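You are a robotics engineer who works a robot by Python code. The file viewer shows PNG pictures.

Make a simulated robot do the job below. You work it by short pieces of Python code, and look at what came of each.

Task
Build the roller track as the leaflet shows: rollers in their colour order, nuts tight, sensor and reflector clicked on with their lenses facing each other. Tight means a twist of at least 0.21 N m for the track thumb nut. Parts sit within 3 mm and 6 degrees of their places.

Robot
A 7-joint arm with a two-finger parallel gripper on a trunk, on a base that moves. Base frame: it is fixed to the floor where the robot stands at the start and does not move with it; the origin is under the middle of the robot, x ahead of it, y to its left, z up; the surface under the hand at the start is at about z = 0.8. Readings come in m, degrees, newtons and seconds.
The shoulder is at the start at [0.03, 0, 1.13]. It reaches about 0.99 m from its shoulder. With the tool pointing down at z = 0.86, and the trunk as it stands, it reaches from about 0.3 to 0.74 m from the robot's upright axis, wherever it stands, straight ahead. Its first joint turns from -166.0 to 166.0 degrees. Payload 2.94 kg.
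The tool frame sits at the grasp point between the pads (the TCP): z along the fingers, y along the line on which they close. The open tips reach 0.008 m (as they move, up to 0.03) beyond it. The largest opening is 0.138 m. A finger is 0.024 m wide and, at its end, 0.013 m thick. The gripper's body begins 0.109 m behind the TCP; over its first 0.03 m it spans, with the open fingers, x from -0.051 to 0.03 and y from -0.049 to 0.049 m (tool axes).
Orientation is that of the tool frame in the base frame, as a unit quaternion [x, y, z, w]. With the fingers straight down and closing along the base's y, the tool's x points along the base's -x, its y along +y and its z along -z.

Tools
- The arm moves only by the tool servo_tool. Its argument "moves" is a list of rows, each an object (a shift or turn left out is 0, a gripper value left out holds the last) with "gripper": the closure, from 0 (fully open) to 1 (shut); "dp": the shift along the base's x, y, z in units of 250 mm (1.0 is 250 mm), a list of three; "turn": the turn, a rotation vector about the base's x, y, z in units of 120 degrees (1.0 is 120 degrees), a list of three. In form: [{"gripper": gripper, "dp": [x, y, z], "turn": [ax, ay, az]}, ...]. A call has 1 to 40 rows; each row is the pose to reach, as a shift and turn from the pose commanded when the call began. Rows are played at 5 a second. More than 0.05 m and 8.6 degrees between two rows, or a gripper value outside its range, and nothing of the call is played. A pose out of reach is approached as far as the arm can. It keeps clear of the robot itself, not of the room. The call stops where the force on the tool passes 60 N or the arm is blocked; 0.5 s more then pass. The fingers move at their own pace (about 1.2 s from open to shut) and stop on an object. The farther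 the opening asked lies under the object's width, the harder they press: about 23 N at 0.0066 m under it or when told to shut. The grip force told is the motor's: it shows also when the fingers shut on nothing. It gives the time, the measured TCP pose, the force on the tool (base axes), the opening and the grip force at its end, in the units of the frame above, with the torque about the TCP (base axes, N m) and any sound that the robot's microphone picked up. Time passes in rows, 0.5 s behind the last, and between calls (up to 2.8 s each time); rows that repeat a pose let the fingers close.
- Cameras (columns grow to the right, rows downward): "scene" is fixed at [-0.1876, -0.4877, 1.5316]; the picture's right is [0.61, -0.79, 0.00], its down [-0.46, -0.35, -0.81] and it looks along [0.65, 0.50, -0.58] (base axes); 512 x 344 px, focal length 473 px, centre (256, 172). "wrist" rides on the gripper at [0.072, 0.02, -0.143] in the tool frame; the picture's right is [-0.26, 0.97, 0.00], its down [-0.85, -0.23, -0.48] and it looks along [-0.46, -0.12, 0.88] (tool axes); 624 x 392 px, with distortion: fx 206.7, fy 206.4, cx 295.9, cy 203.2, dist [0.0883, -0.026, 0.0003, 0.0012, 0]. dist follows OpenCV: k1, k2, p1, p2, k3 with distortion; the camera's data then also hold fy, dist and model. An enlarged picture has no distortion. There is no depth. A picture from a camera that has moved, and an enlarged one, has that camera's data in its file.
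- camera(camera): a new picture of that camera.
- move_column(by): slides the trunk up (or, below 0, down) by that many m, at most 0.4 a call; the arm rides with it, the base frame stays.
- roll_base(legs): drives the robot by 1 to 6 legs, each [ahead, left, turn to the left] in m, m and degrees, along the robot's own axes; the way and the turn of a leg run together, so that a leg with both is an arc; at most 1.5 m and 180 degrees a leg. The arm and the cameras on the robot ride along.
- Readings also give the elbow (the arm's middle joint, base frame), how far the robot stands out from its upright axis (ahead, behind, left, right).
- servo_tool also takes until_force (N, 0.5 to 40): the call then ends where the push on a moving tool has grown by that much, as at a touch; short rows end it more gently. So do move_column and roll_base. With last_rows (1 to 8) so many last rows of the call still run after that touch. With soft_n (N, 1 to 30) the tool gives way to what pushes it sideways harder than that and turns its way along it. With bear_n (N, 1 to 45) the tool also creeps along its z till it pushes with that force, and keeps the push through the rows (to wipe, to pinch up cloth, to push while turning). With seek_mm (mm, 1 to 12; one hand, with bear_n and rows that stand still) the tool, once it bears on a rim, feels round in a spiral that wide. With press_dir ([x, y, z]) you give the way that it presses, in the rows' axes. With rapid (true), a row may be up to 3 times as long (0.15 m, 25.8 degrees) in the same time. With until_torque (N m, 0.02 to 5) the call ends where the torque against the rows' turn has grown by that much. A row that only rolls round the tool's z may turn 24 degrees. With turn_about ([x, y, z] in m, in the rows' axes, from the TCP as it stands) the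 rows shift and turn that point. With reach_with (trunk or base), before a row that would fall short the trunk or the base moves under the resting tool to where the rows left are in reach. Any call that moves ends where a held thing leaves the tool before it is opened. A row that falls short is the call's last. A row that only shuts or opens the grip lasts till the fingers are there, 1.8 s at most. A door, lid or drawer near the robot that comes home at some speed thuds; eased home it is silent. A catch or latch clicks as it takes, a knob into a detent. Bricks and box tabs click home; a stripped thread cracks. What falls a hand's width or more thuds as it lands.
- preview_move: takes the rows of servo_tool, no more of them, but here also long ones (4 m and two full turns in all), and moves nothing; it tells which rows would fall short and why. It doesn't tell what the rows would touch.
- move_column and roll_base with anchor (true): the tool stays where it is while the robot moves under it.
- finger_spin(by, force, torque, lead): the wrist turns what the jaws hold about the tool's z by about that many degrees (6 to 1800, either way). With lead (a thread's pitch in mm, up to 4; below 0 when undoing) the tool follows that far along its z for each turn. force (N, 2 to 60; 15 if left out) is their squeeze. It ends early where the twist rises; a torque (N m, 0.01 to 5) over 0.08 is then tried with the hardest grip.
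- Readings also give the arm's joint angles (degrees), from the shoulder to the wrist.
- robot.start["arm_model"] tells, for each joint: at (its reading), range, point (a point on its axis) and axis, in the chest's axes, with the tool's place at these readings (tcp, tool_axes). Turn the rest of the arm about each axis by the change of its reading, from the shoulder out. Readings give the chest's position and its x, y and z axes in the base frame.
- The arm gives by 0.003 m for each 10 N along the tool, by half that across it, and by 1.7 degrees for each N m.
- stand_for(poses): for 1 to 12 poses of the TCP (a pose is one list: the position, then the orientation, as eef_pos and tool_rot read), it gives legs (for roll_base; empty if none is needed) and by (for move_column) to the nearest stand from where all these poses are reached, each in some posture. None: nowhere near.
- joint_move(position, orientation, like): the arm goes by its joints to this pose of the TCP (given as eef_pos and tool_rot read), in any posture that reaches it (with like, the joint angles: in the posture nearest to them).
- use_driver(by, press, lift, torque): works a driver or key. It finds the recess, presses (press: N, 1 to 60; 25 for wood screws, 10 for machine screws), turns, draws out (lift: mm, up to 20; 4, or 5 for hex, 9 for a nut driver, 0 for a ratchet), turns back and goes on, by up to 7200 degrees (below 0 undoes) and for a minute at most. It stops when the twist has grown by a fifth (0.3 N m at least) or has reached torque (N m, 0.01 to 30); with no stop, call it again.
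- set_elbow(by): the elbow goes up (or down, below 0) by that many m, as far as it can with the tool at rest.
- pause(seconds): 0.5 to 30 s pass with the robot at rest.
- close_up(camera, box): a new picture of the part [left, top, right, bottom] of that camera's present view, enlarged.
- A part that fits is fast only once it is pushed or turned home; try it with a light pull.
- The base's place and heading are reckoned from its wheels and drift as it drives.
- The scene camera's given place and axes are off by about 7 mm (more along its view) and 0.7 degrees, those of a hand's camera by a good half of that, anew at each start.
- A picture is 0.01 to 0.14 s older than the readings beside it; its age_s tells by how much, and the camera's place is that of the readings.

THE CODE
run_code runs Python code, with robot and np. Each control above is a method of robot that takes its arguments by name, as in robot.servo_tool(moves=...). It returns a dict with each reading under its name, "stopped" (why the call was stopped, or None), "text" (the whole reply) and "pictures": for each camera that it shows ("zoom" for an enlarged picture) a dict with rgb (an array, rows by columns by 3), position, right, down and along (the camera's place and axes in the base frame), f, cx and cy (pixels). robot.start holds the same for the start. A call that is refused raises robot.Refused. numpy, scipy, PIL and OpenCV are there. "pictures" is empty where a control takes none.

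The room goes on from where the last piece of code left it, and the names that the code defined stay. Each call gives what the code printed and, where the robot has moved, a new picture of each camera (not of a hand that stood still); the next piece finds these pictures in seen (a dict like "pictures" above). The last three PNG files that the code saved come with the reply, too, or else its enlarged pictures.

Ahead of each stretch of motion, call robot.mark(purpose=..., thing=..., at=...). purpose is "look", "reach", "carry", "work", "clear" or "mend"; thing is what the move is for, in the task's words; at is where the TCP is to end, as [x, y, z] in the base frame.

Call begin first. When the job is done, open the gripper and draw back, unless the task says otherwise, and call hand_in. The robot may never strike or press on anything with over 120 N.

Request:
begin()

```text
The code runs in /workdir/runs/start0.
clock: 0.0
eef_pos: [0.4309, 0.0324, 1.0821]
tool_rot: [0.0, 1.0, -0.001, 0.0]
ft_force: [0.2, -0.5, 0.3]
moment: [-0.03, -0.01, 0.0]
finger_gap: 0.1379
grasp_force: 0.1
joint angles: [-11.9, 6.7, -7.7, 110.5, 1.0, 62.8, 3.7]
elbow: [0.1031, 0.0098, 1.483]
trunk travel left (down, up): [-0.35, 0.104]
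robot x, y, heading: [0.0017, -0.0017, -0.1]
stands out: [0.482, 0.283, 0.283, 0.283]
chest position: [0.0003, 0.0004, 1.1292]
chest axes: [[1.0, 0.0, 0.0], [0.0, 1.0, 0.0], [0.0, 0.0, 1.0]]
at 0 s; pictures: scene, wrist
```

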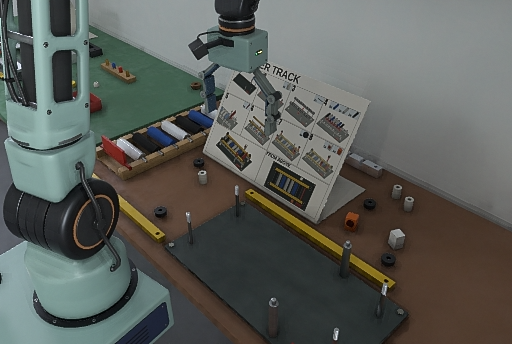

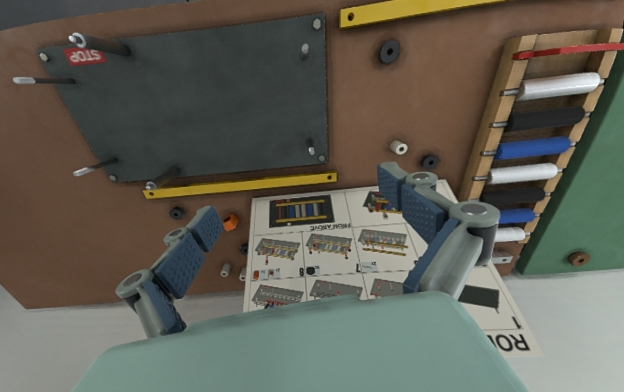

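```python
from PIL import Image
import cv2
def save(p,name):
    Image.fromarray(p['rgb']).save(name)
print(robot.start.keys())
for k,p in robot.start['pictures'].items():
    print(k,{a:(b if a!='rgb' else b.shape) for a,b in p.items()})
print(robot.start['arm_model'])
r=robot.close_up(camera='scene',box=[200,55,380,230])
print({a:(b if a!='rgb' else b.shape) for a,b in r['pictures']['zoom'].items()})
save(r['pictures']['zoom'],'a.png')
```

```text
dict_keys(['stopped', 'text', 'clock', 'eef_pos', 'tool_rot', 'ft_force', 'moment', 'finger_gap', 'grasp_force', 'joint angles', 'elbow', 'trunk travel left (down, up)', 'robot x, y, heading', 'stands out', 'chest position', 'chest axes', 'pictures', 'arm_model'])
scene {'position': array([-0.1876, -0.4877,  1.5316]), 'right': array([ 0.6085, -0.7936,  0.    ]), 'down': array([-0.4603, -0.3529, -0.8146]), 'along': array([ 0.6465,  0.4957, -0.58  ]), 'f': 472.6, 'cx': 256.0, 'cy': 172.0, 'age_s': 0.025, 'rgb': (344, 512, 3)}
wrist {'position': array([0.3579, 0.0538, 1.2254]), 'right': array([2.639e-01, 9.646e-01, 8.000e-04]), 'down': array([ 0.8478, -0.2323,  0.4766]), 'along': array([ 0.4599, -0.125 , -0.8791]), 'f': 206.7, 'cx': 295.9, 'cy': 203.2, 'fy': 206.4, 'dist': array([ 0.0883, -0.026 ,  0.0003,  0.0012,  0.    ]), 'model': 'radial', 'age_s': 0.04, 'rgb': (392, 624, 3)}
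{'at': [-11.86, 6.69, -7.72, 110.53, 1.02, 62.84, 3.73], 'range': [[-164.0, 164.0], [-84.0, 118.0], [-147.0, 147.0], [2.0, 147.0], [-164.0, 164.0], [-115.0, 115.0], [-172.0, 172.0]], 'point': [[0.03, 0.0, -0.14], [0.03, 0.0, 0.0], [0.0423, 0.0026, 0.1073], [0.1049, 0.011, 0.3536], [0.2199, 0.0192, 0.3329], [0.4312, 0.0329, 0.2243], [0.4312, 0.033, 0.1543]], 'axis': [[0.0, 0.0, -1.0], [-0.2055, 0.9787, 0.0], [0.114, 0.0239, 0.9932], [-0.0731, 0.9972, -0.0156], [0.8879, 0.058, -0.4564], [-0.065, 0.9979, 0.0002], [0.0001, 0.0002, -1.0]], 'slides': [False, False, False, False, False, False, False], 'tcp': [0.4313, 0.033, -0.0477], 'tool_axes': [[-1.0, 0.0001, -0.0001], [0.0001, 1.0, 0.0002], [0.0001, 0.0002, -1.0]]}
{'position': array([-0.1876, -0.4877,  1.5316]), 'right': array([ 0.6085, -0.7936,  0.    ]), 'down': array([-0.4603, -0.3529, -0.8146]), 'along': array([ 0.6465,  0.4957, -0.58  ]), 'f': 928.9, 'cx': 189.2, 'cy': 230.0, 'age_s': 0.025, 'rgb': (344, 512, 3)}
at 0 s; pictures: a.png
```

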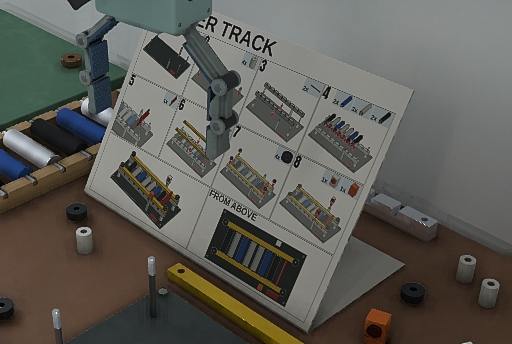

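```python
def zoom(cam,box):
    return robot.close_up(camera=cam,box=[int(round(b)) for b in box])['pictures']['zoom']
def mosaic(cam,x0,y0,nx,ny,w=None):
    W,H=(512,344) if cam=='scene' else (624,392)
    w=w or W//6+1; h=w*H/W
    rows=[]
    for j in range(ny):
        row=[]
        for i in range(nx):
            p=robot.close_up(camera=cam,box=[x0+i*w,y0+j*h,x0+(i+1)*w,y0+(j+1)*h])['pictures']['zoom']
            row.append(p['rgb'])
        rows.append(np.hstack(row))
    return np.vstack(rows)
m=mosaic('scene',200,55,2,3,w=86)
Image.fromarray(m).save('a.png')
m=mosaic('wrist',240,180,3,2,w=104)
Image.fromarray(m[::-1,::-1]).save('b.png')
```

```text
at 0 s; pictures: a.png, b.png
```

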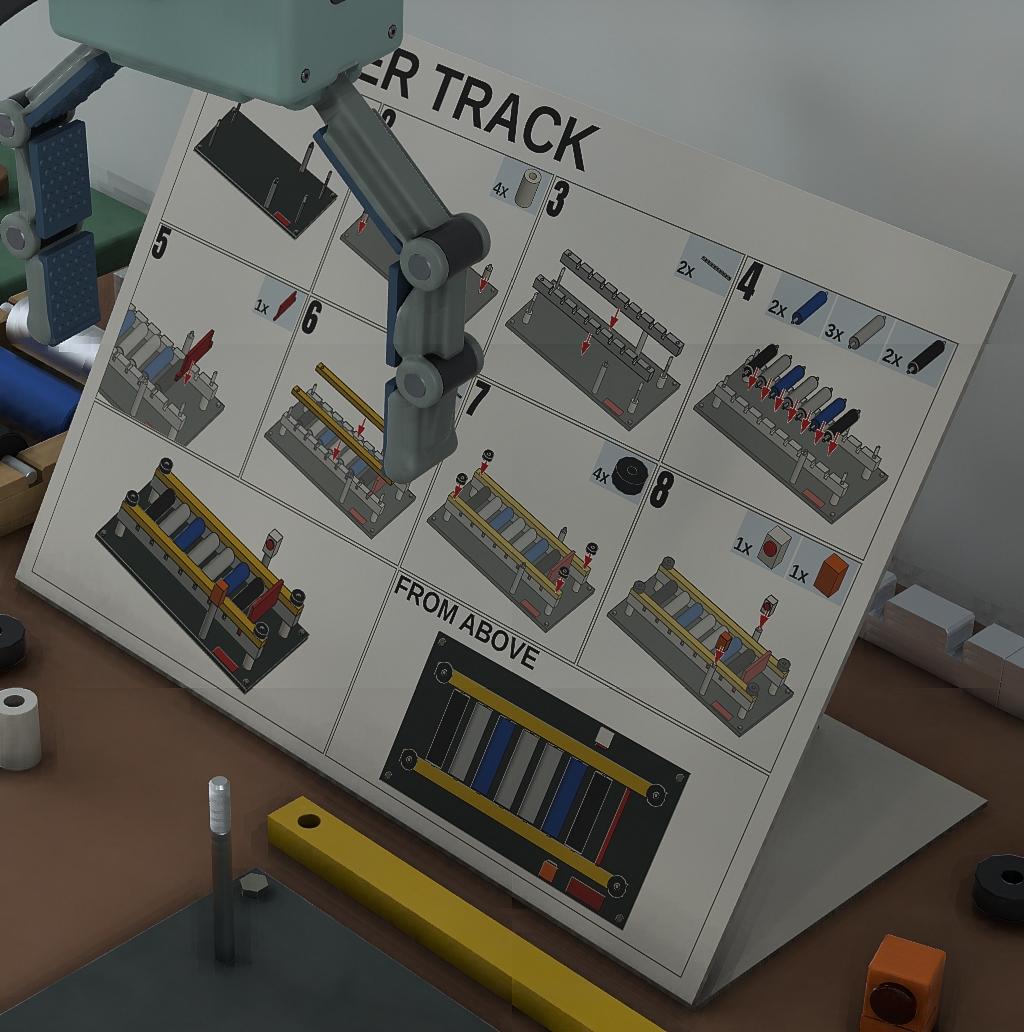

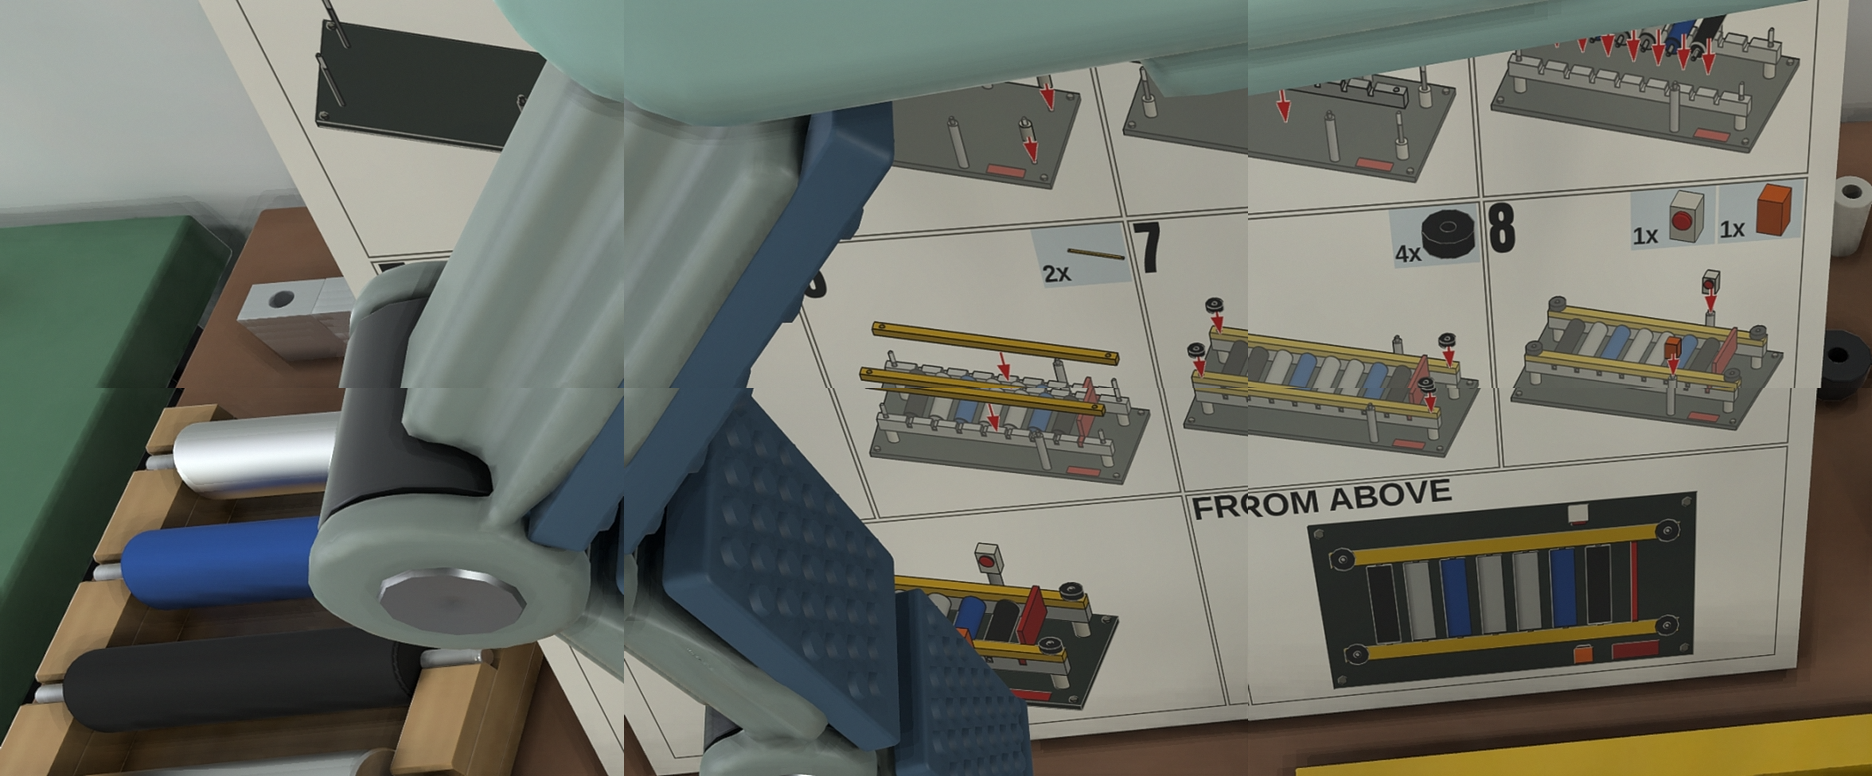

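```python
m=mosaic('scene',0,0,3,3,w=170.6)
Image.fromarray(m).save('a.png')
m=mosaic('wrist',0,0,3,3,w=208)
Image.fromarray(m[::-1,::-1]).save('b.png')
```

```text
at 0 s; pictures: a.png, b.png
```

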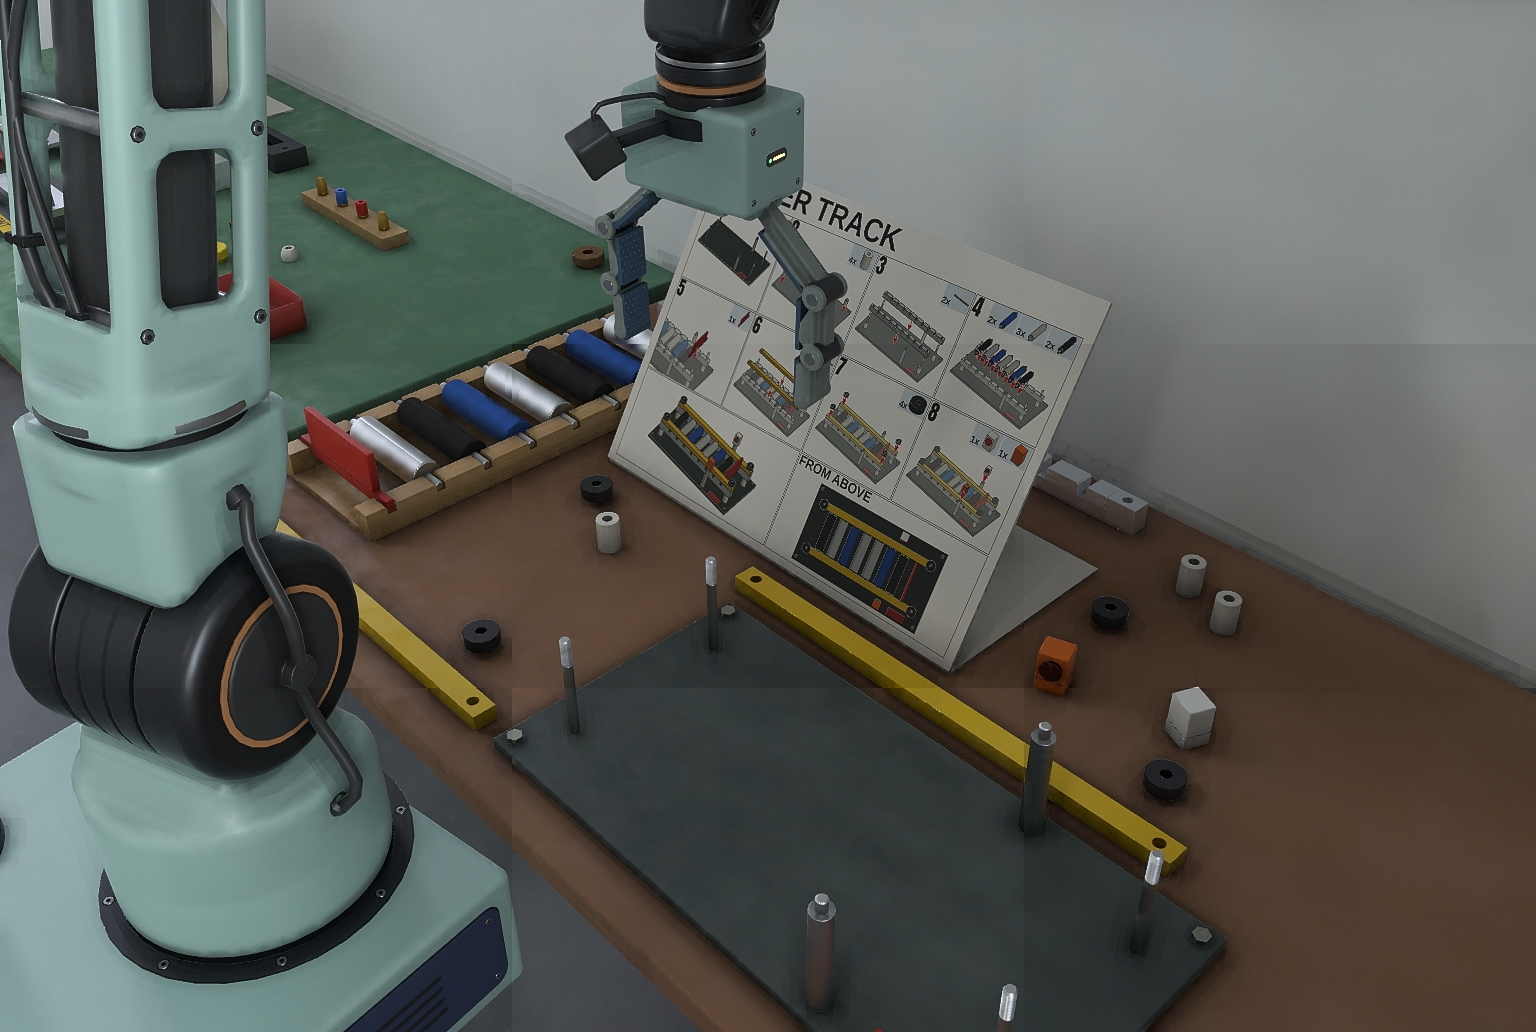

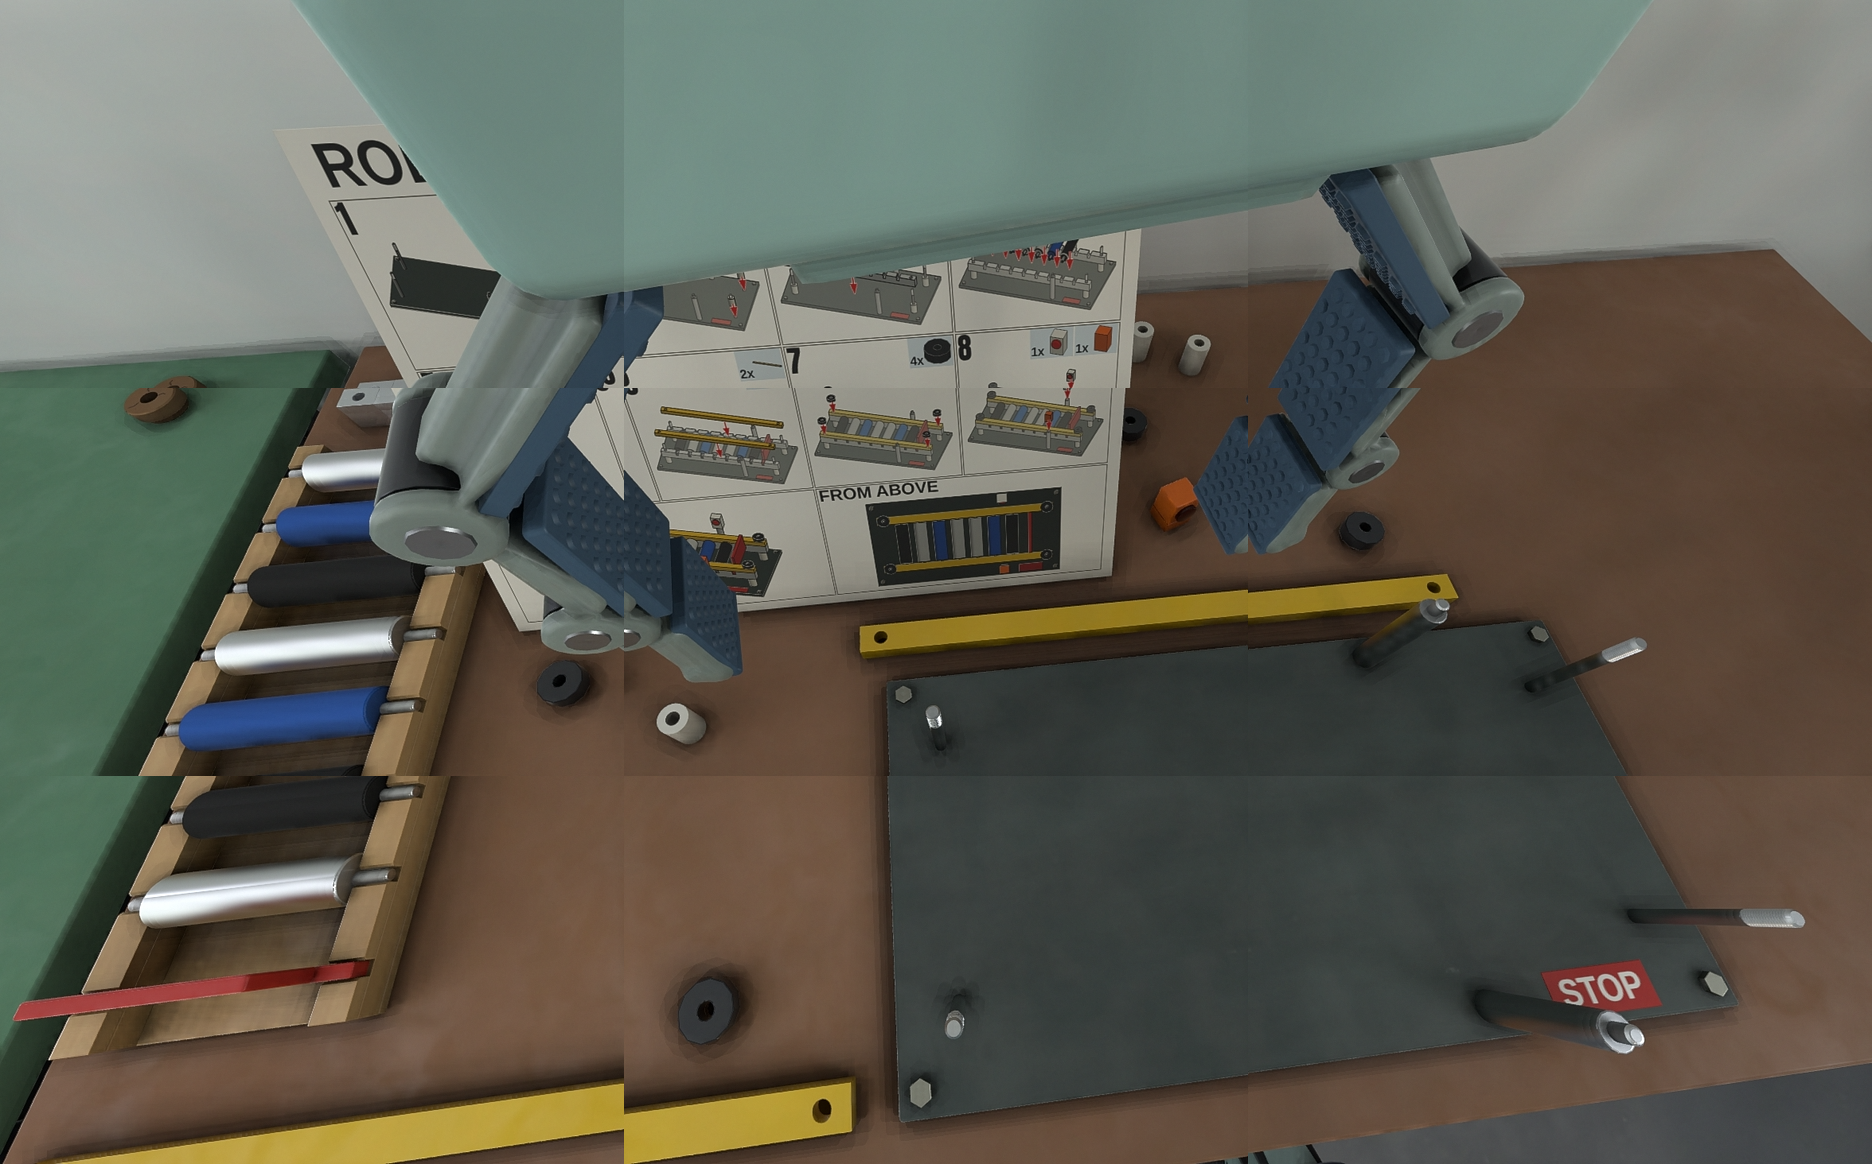

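```python
from scipy.spatial.transform import Rotation as Rot
np.set_printoptions(precision=4,suppress=True,linewidth=150)
def ray(p,u,v):
    if 'dist' in p and p.get('dist') is not None and np.any(p['dist']):
        K=np.array([[p['f'],0,p['cx']],[0,p.get('fy',p['f']),p['cy']],[0,0,1]])
        x,y=cv2.undistortPointsIter(np.array([[[u,v]]],float),K,np.array(p['dist'],float),None,None,(3,50,1e-9))[0,0]
    else:
        x=(u-p['cx'])/p['f']; y=(v-p['cy'])/p.get('fy',p['f'])
    d=p['along']+x*p['right']+y*p['down']
    return np.array(p['position'],float),d/np.linalg.norm(d)
def onz(p,u,v,z):
    o,d=ray(p,u,v); return o+d*(z-o[2])/d[2]
def proj(p,X):
    X=np.atleast_2d(np.array(X,float))-p['position']
    c=np.stack([X@p['right'],X@p['down'],X@p['along']],1)
    x=c[:,0]/c[:,2]; y=c[:,1]/c[:,2]
    if 'dist' in p and p.get('dist') is not None:
        k1,k2,p1,p2,k3=p['dist']; r2=x*x+y*y; s=1+k1*r2+k2*r2*r2+k3*r2**3
        x,y=x*s+2*p1*x*y+p2*(r2+2*x*x), y*s+p1*(r2+2*y*y)+2*p2*x*y
    return np.stack([p['f']*x+p['cx'],p.get('fy',p['f'])*y+p['cy']],1)
def tri(rays):
    A=np.zeros((3,3));b=np.zeros(3)
    for o,d in rays:
        M=np.eye(3)-np.outer(d,d);A+=M;b+=M@o
    X=np.linalg.solve(A,b)
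    return X,[np.linalg.norm(np.cross(X-o,d)) for o,d in rays]
S0=robot.start['pictures']['scene'];W0=robot.start['pictures']['wrist']
Image.fromarray(cv2.resize(W0['rgb'],None,fx=3,fy=3,interpolation=cv2.INTER_CUBIC)).save('a.png')
pts={'boltFL':((728,610),(322,158)),'boltNL':((515,735),(317,24)),'boltFR':((1201,934),(112,178)),
'studFL':((711,560),(311,151)),'studNL':((565,640),(305,48)),'studFR':((1155,855),(76,174)),'studNR':((1009,988),(15,80)),
'postF':((1045,726),(147,187)),'postN':((822,898),(73,39)),'nut1':((481,630),(389,51)),'nut2':((596,482),(430,161)),'sp1':((607,517),(400,147)),
'nut3':((1165,773),(176,212)),'yh1':((756,579),(330,177)),'yh2':((1159,843),(150,194)),'yh3':((472,701),(351,17))}
for k,(a,b) in pts.items():
    X,e=tri([ray(S0,a[0]/3,a[1]/3),ray(W0,*b)]);print(k,X,np.round(e,4))
for k,a in {'leafBL':(610,457),'leafBR':(950,670),'leafback':(1098,569),'sp2':(1190,594),'sp3':(1224,630),'nut4':(1110,622),'refl':(1055,685),'sens':(1191,738),'railR':(1135,530),'tableback':(1530,690),'tb2':(1160,505),'front':(780,1030),'rackcorner':(372,540)}.items():
    print(k,onz(S0,a[0]/3,a[1]/3,0.8))
```

```text
boltFL [0.488  0.0723 0.8148] [0.0015 0.0015]
boltNL [0.2877 0.1058 0.8129] [0. 0.]
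boltFR [ 0.421  -0.3555  0.8109] [0.003 0.003]
studFL [0.4464 0.0537 0.8984] [0.0019 0.0019]
studNL [0.3192 0.0765 0.896 ] [0.0004 0.0004]
studFR [ 0.3892 -0.3258  0.8912] [0.0032 0.0032]
studNR [ 0.258  -0.3038  0.8923] [0.0025 0.0025]
postF [ 0.4365 -0.2268  0.8996] [0.0038 0.0038]
postN [ 0.2434 -0.1931  0.8978] [0.0018 0.0018]
nut1 [0.3498 0.2057 0.8184] [0.0004 0.0004]
nut2 [0.5461 0.2684 0.8265] [0.001 0.001]
sp1 [0.4979 0.2096 0.8412] [0.0012 0.0012]
nut3 [ 0.5299 -0.2791  0.8119] [0.0061 0.0061]
yh1 [0.5333 0.08   0.8139] [0.0022 0.0022]
yh2 [ 0.4719 -0.3038  0.8125] [0.003 0.003]
yh3 [0.2936 0.1559 0.8131] [0.0006 0.0006]
leafBL [0.6133 0.3145 0.8   ]
leafBR [ 0.5507 -0.0986  0.8   ]
leafback [ 0.7363 -0.1308  0.8   ]
sp2 [ 0.7518 -0.2066  0.8   ]
sp3 [ 0.725  -0.2473  0.8   ]
nut4 [ 0.6787 -0.1705  0.8   ]
refl [ 0.5847 -0.1711  0.8   ]
sens [ 0.5941 -0.2771  0.8   ]
railR [ 0.807  -0.1309  0.8   ]
tableback [ 0.7991 -0.4599  0.8   ]
tb2 [ 0.856  -0.1319  0.8   ]
front [ 0.2176 -0.1859  0.8   ]
rackcorner [0.3899 0.3888 0.8   ]
at 0 s; pictures: a.png
```

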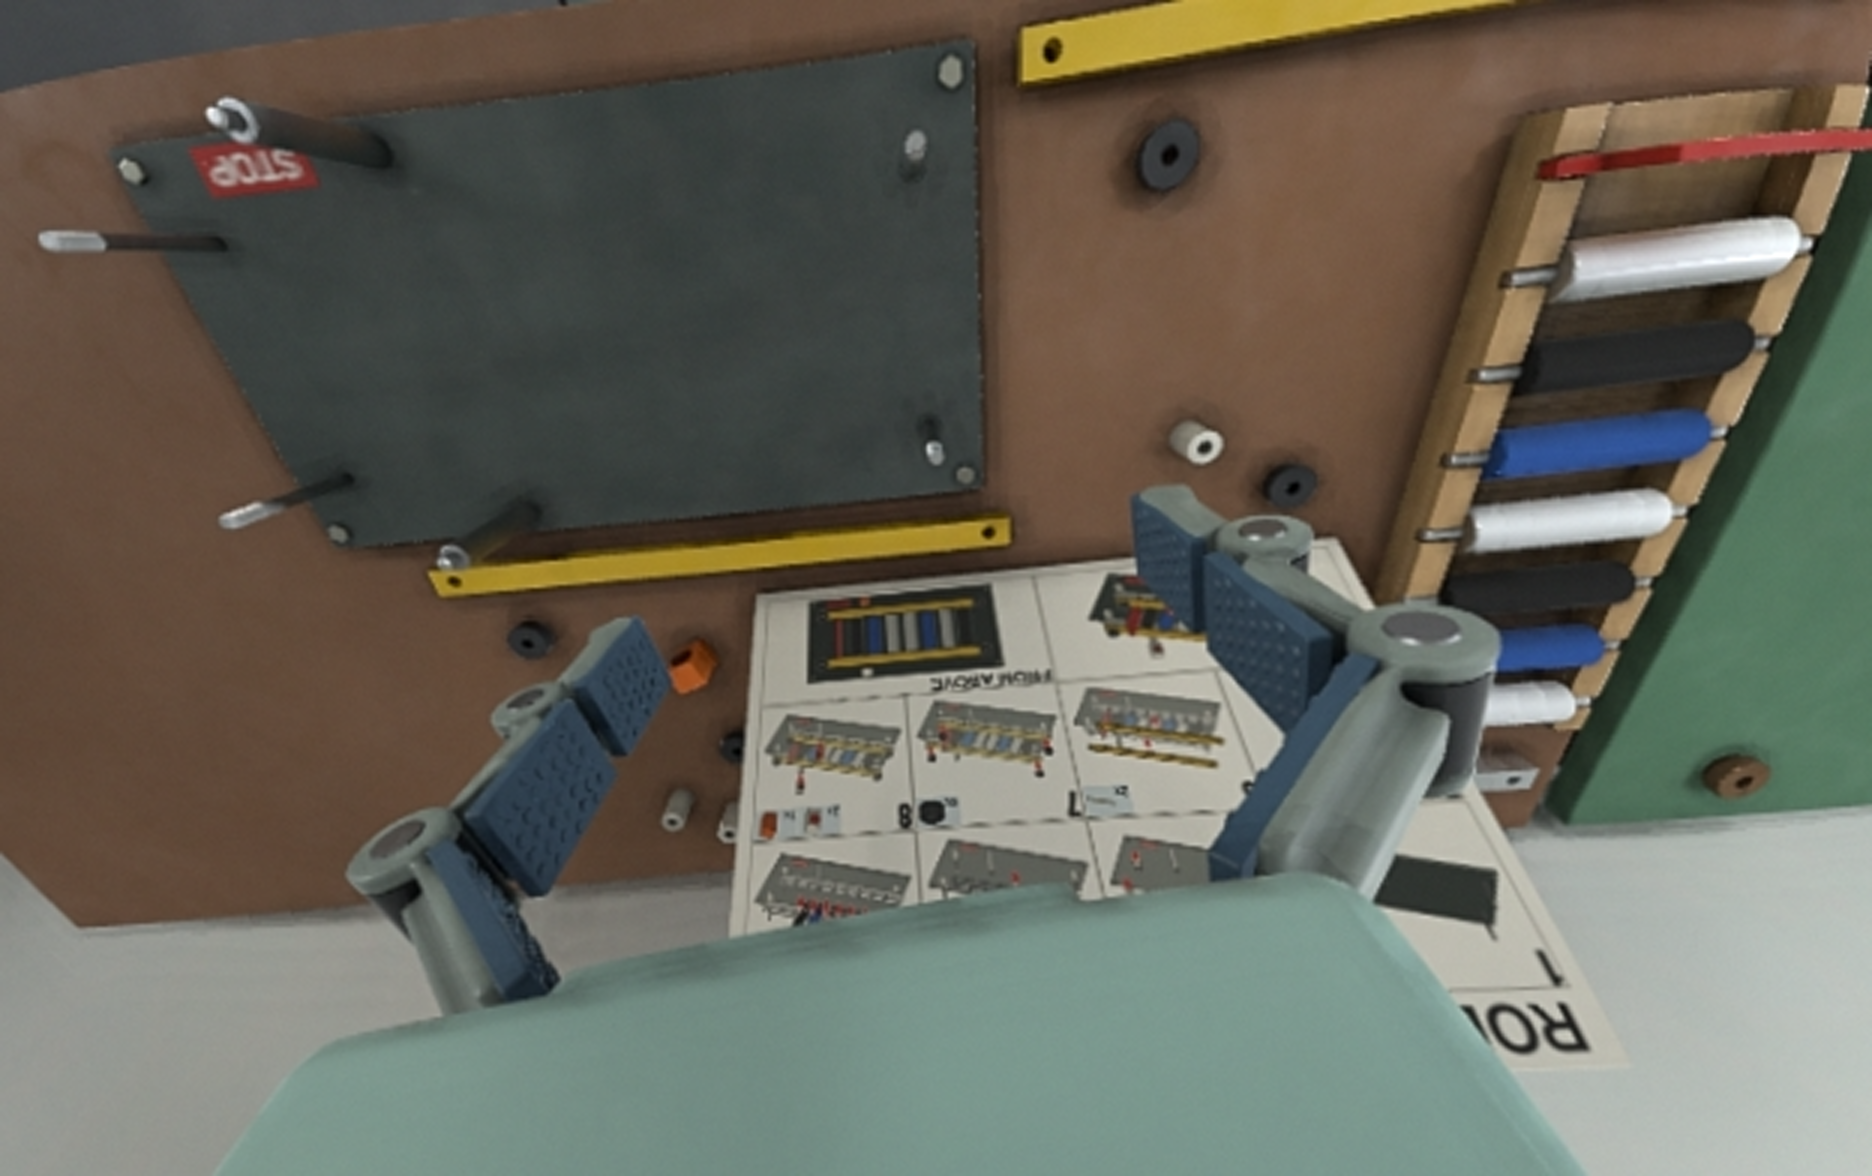

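```python
BL=np.array([0.6133,0.3145,0.8]);BR=np.array([0.5507,-0.0986,0.8])
print(onz(W0,1340/3,540/3,0.8),onz(W0,757/3,595/3,0.8))
e=(BL-BR)/np.linalg.norm(BL-BR); print(e,np.degrees(np.arctan2(e[1],e[0])))
def onplane(p,u,v,P,n):
    o,d=ray(p,u,v); return o+d*((P-o)@n)/(d@n)
print('top right',onplane(S0,1111/3,302/3,BR,e))
print('top left',onplane(W0,1630/3,1068/3,onz(W0,1340/3,540/3,0.8),e))
for z in (0.8,0.82,0.83):
    print('rail left hole',onz(W0,1515/3,778/3,z),'right hole',onz(S0,1127/3,500/3,z))
for k,a in {'tabBL':(1530,825),'tabBR':(78,926),'tabback':(720,875),'front1':(0,95),'front2':(600,0),'rackNL':(1865,90),'rackNR':(1520,120)}.items():
    print(k,onz(W0,a[0]/3,a[1]/3,0.8))
a=zoom('scene',[325,135,411,193]);b=zoom('wrist',[450,215,554,280])
save(a,'a.png');save(b,'b.png')
```

```text
[0.6109 0.3174 0.8   ] [ 0.5416 -0.1001  0.8   ]
[0.1498 0.9887 0.    ] 81.38311923325601
top right [ 0.6989 -0.1211  1.0622]
top left [0.7661 0.2939 1.0568]
rail left hole [0.8792 0.4654 0.8   ] right hole [ 0.8452 -0.1048  0.8   ]
rail left hole [0.8547 0.4461 0.82  ] right hole [ 0.8169 -0.1153  0.82  ]
rail left hole [0.8425 0.4364 0.83  ] right hole [ 0.8028 -0.1205  0.83  ]
tabBL [0.9417 0.4863 0.8   ]
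tabBR [ 0.7106 -0.8658  0.8   ]
tabback [ 0.8253 -0.2461  0.8   ]
front1 [ 0.166  -0.3705  0.8   ]
front2 [ 0.2158 -0.0531  0.8   ]
rackNL [0.4162 0.5673 0.8   ]
rackNR [0.3876 0.3858 0.8   ]
at 0 s; pictures: a.png, b.png
```

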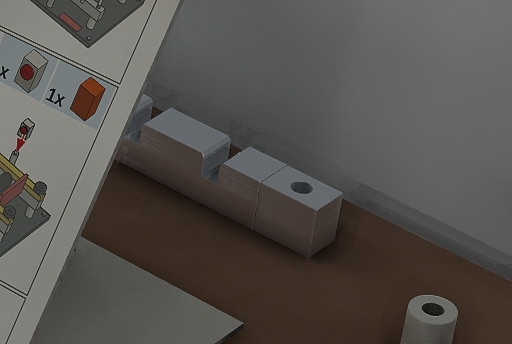

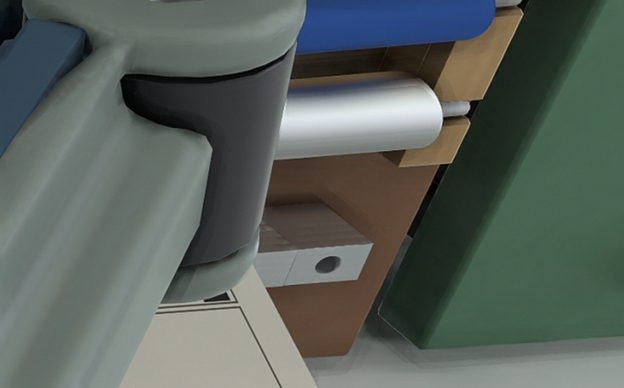

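```python
R0=Rot.from_quat([0,1,0,0])
def Rz(yaw,tilt=None):
    R=Rot.from_euler('z',yaw,degrees=True)*R0
    return R
def pose(p,R): return list(map(float,p))+list(map(float,R.as_quat()))
TH=-9.2
nn=np.array([np.cos(np.radians(TH)),np.sin(np.radians(TH)),0]);uu=np.array([-nn[1],nn[0],0]);zz=np.array([0,0,1.])
def T(n,u,z): return n*nn+u*uu+z*zz
for name,ps in {'railA':[pose(T(.818,.207,.815),Rz(TH+90))],'railB':[pose(T(.768,.377,.815),Rz(TH+90))],'sp2':[pose([.752,-.207,.82],Rz(0))],
  'railA+place':[pose(T(.818,.207,.815),Rz(TH+90)),pose(T(.43,-.065,.85),Rz(TH+90))],'far roller':[pose([.78,.43,.83],Rz(TH+90))]}.items():
    r=robot.stand_for(poses=ps);print(name,r['text'])
for z in (0.9,0.95,1.0):
    print(z,[onz(S0,a/3,b/3,z) for a,b in [(505,875),(400,812),(215,983),(100,900)]])
save(zoom('wrist',[140,0,244,65]),'a.png')
save(zoom('scene',[0,200,215,344]),'b.png')
```

```text
railA legs: [[0.3, 0.075, 0.0], [0.0, 0.0, 15.0]]
by: -0.3
railB legs: [[0.3, 0.225, 0.0]]
by: -0.3
sp2 legs: [[0.225, -0.15, 0.0]]
by: -0.3
railA+place legs: [[0.3, 0.075, 0.0], [0.0, 0.0, 15.0]]
by: -0.3
far roller legs: [[0.3, 0.225, 0.0]]
by: -0.3
0.9 [array([ 0.1474, -0.043 ,  0.9   ]), array([0.1429, 0.0411, 0.9   ]), array([0.0042, 0.0253, 0.9   ]), array([-0.0021,  0.1229,  0.9   ])]
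0.95 [array([ 0.1209, -0.0782,  0.95  ]), array([ 0.1167, -0.0007,  0.95  ]), array([-0.011 , -0.0153,  0.95  ]), array([-0.0168,  0.0746,  0.95  ])]
1.0 [array([ 0.0944, -0.1134,  1.    ]), array([ 0.0906, -0.0426,  1.    ]), array([-0.0262, -0.0559,  1.    ]), array([-0.0315,  0.0262,  1.    ])]
at 0 s; pictures: scene, wrist, a.png, b.png
```

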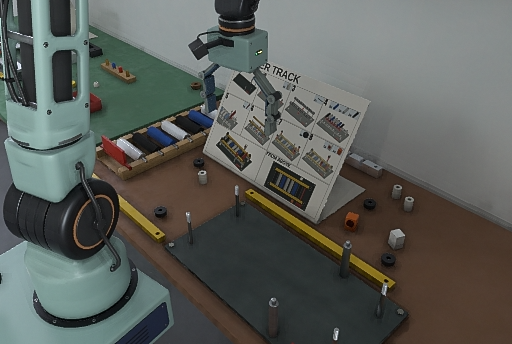

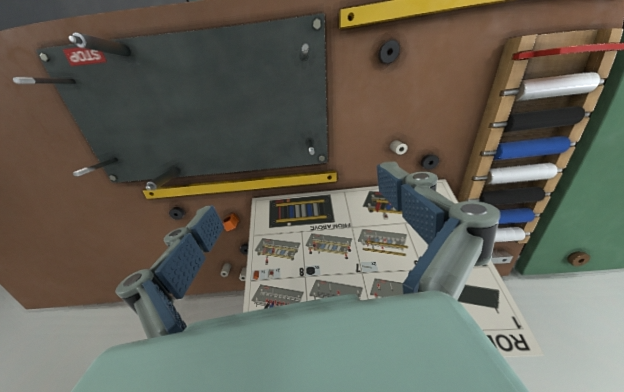

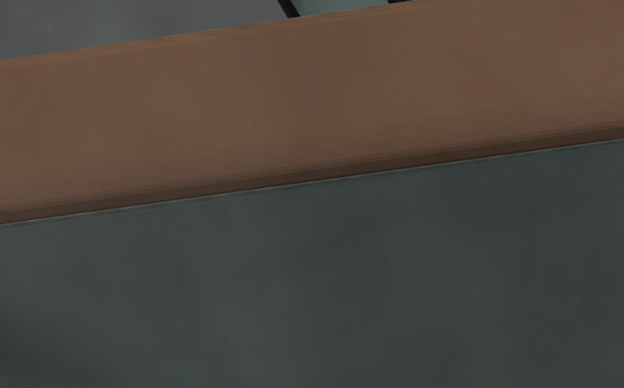

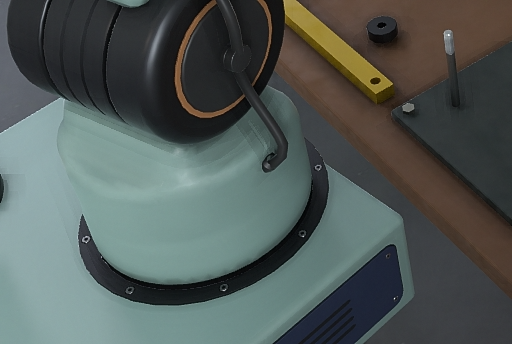

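```python
import time, pickle
from PIL import ImageDraw
from scipy.optimize import least_squares,minimize
from scipy.ndimage import map_coordinates,gaussian_filter
SZ={'scene':(512,344),'wrist':(624,392)}
state={'r':robot.start}
def curP(): return np.array(state['r']['eef_pos'],float)
def curR(): return Rot.from_quat(state['r']['tool_rot'])
def full(cam): return robot.camera(camera=cam)['pictures'][cam]
def zat(cam,X,k=6,base=None):
    base=base or full(cam); W,H=SZ[cam]
    u,v=proj(base,X)[0]; w=W/k;h=H/k
    if not(0<u<W and 0<v<H): return None
    l=min(max(u-w/2,0),W-w);t=min(max(v-h/2,0),H-h)
    p=robot.close_up(camera=cam,box=[l,t,l+w,t+h])['pictures']['zoom']
    p=dict(p);p['cam']=cam;p['P']=curP();p['R']=curR().as_quat()
    return p
def sheet(items,name,size=240,cols=5,scale=1.5):
    # items: (label,pic,X,overlay pts or None)
    tiles=[];offs={}
    for it in items:
        lab,p,X=it[:3]
        if p is None: continue
        u,v=proj(p,X)[0]; l=int(u-size/2);t=int(v-size/2)
        im=Image.fromarray(p['rgb']).crop((l,t,l+size,t+size)).resize((int(size*scale),)*2,Image.BICUBIC)
        d=ImageDraw.Draw(im);d.text((3,3),lab,fill=(255,0,255))
        if len(it)>3 and it[3] is not None:
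            for a,b in proj(p,it[3]):
                a=(a-l)*scale;b=(b-t)*scale; d.ellipse((a-.8,b-.8,a+.8,b+.8),fill=(255,0,0))
        offs[lab]=(l,t,len(tiles)%cols*int(size*scale),len(tiles)//cols*int(size*scale),scale)
        tiles.append(im)
    s=int(size*scale);rows=(len(tiles)+cols-1)//cols
    out=Image.new('RGB',(s*min(cols,len(tiles)),s*rows))
    for i,im in enumerate(tiles): out.paste(im,(i%cols*s,i//cols*s))
    out.save(name);return offs
F={'boltFL':[0.488,0.0723,0.8148],'boltNL':[0.2877,0.1058,0.8129],'boltFR':[0.421,-0.3555,0.8109],'boltNR':[0.222,-0.323,0.812],
'studFL':[0.4464,0.0537,0.8984],'studNL':[0.3192,0.0765,0.896],'studFR':[0.3892,-0.3258,0.8912],'studNR':[0.258,-0.3038,0.8923],
'postF':[0.4365,-0.2268,0.8996],'postN':[0.2434,-0.1931,0.8978],'nut1':[0.3498,0.2057,0.815],'nut2':[0.555,0.272,0.815],'sp1':[0.503,0.212,0.83],
'nut3':[0.5299,-0.2791,0.8119],'yh1':[0.5333,0.08,0.8139],'yh2':[0.4719,-0.3038,0.8125],'yh3':[0.2936,0.1559,0.8131],'sp3':[0.712,-0.252,0.83],'sp2':[0.737,-0.212,0.83],'nut4':[0.675,-0.173,0.812]}
F={k:np.array(v) for k,v in F.items()}
V={}
def grab(tag,cam,names,k=6):
    b=full(cam);V.setdefault(tag,{})
    for n_ in names:
        p=zat(cam,F[n_],k,b)
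        if p is not None: V[tag][n_]=p
    V[tag]['_full']=dict(b,cam=cam,P=curP(),R=curR().as_quat())
t=time.time()
grab('w0','wrist',F);grab('s0','scene',F)
print(time.time()-t)
o1=sheet([(n_,V['w0'].get(n_),F[n_]) for n_ in F],'a.png')
o2=sheet([(n_,V['s0'].get(n_),F[n_]) for n_ in F],'b.png')
```

```text
44.742578744888306
at 0 s; pictures: a.png, b.png
```

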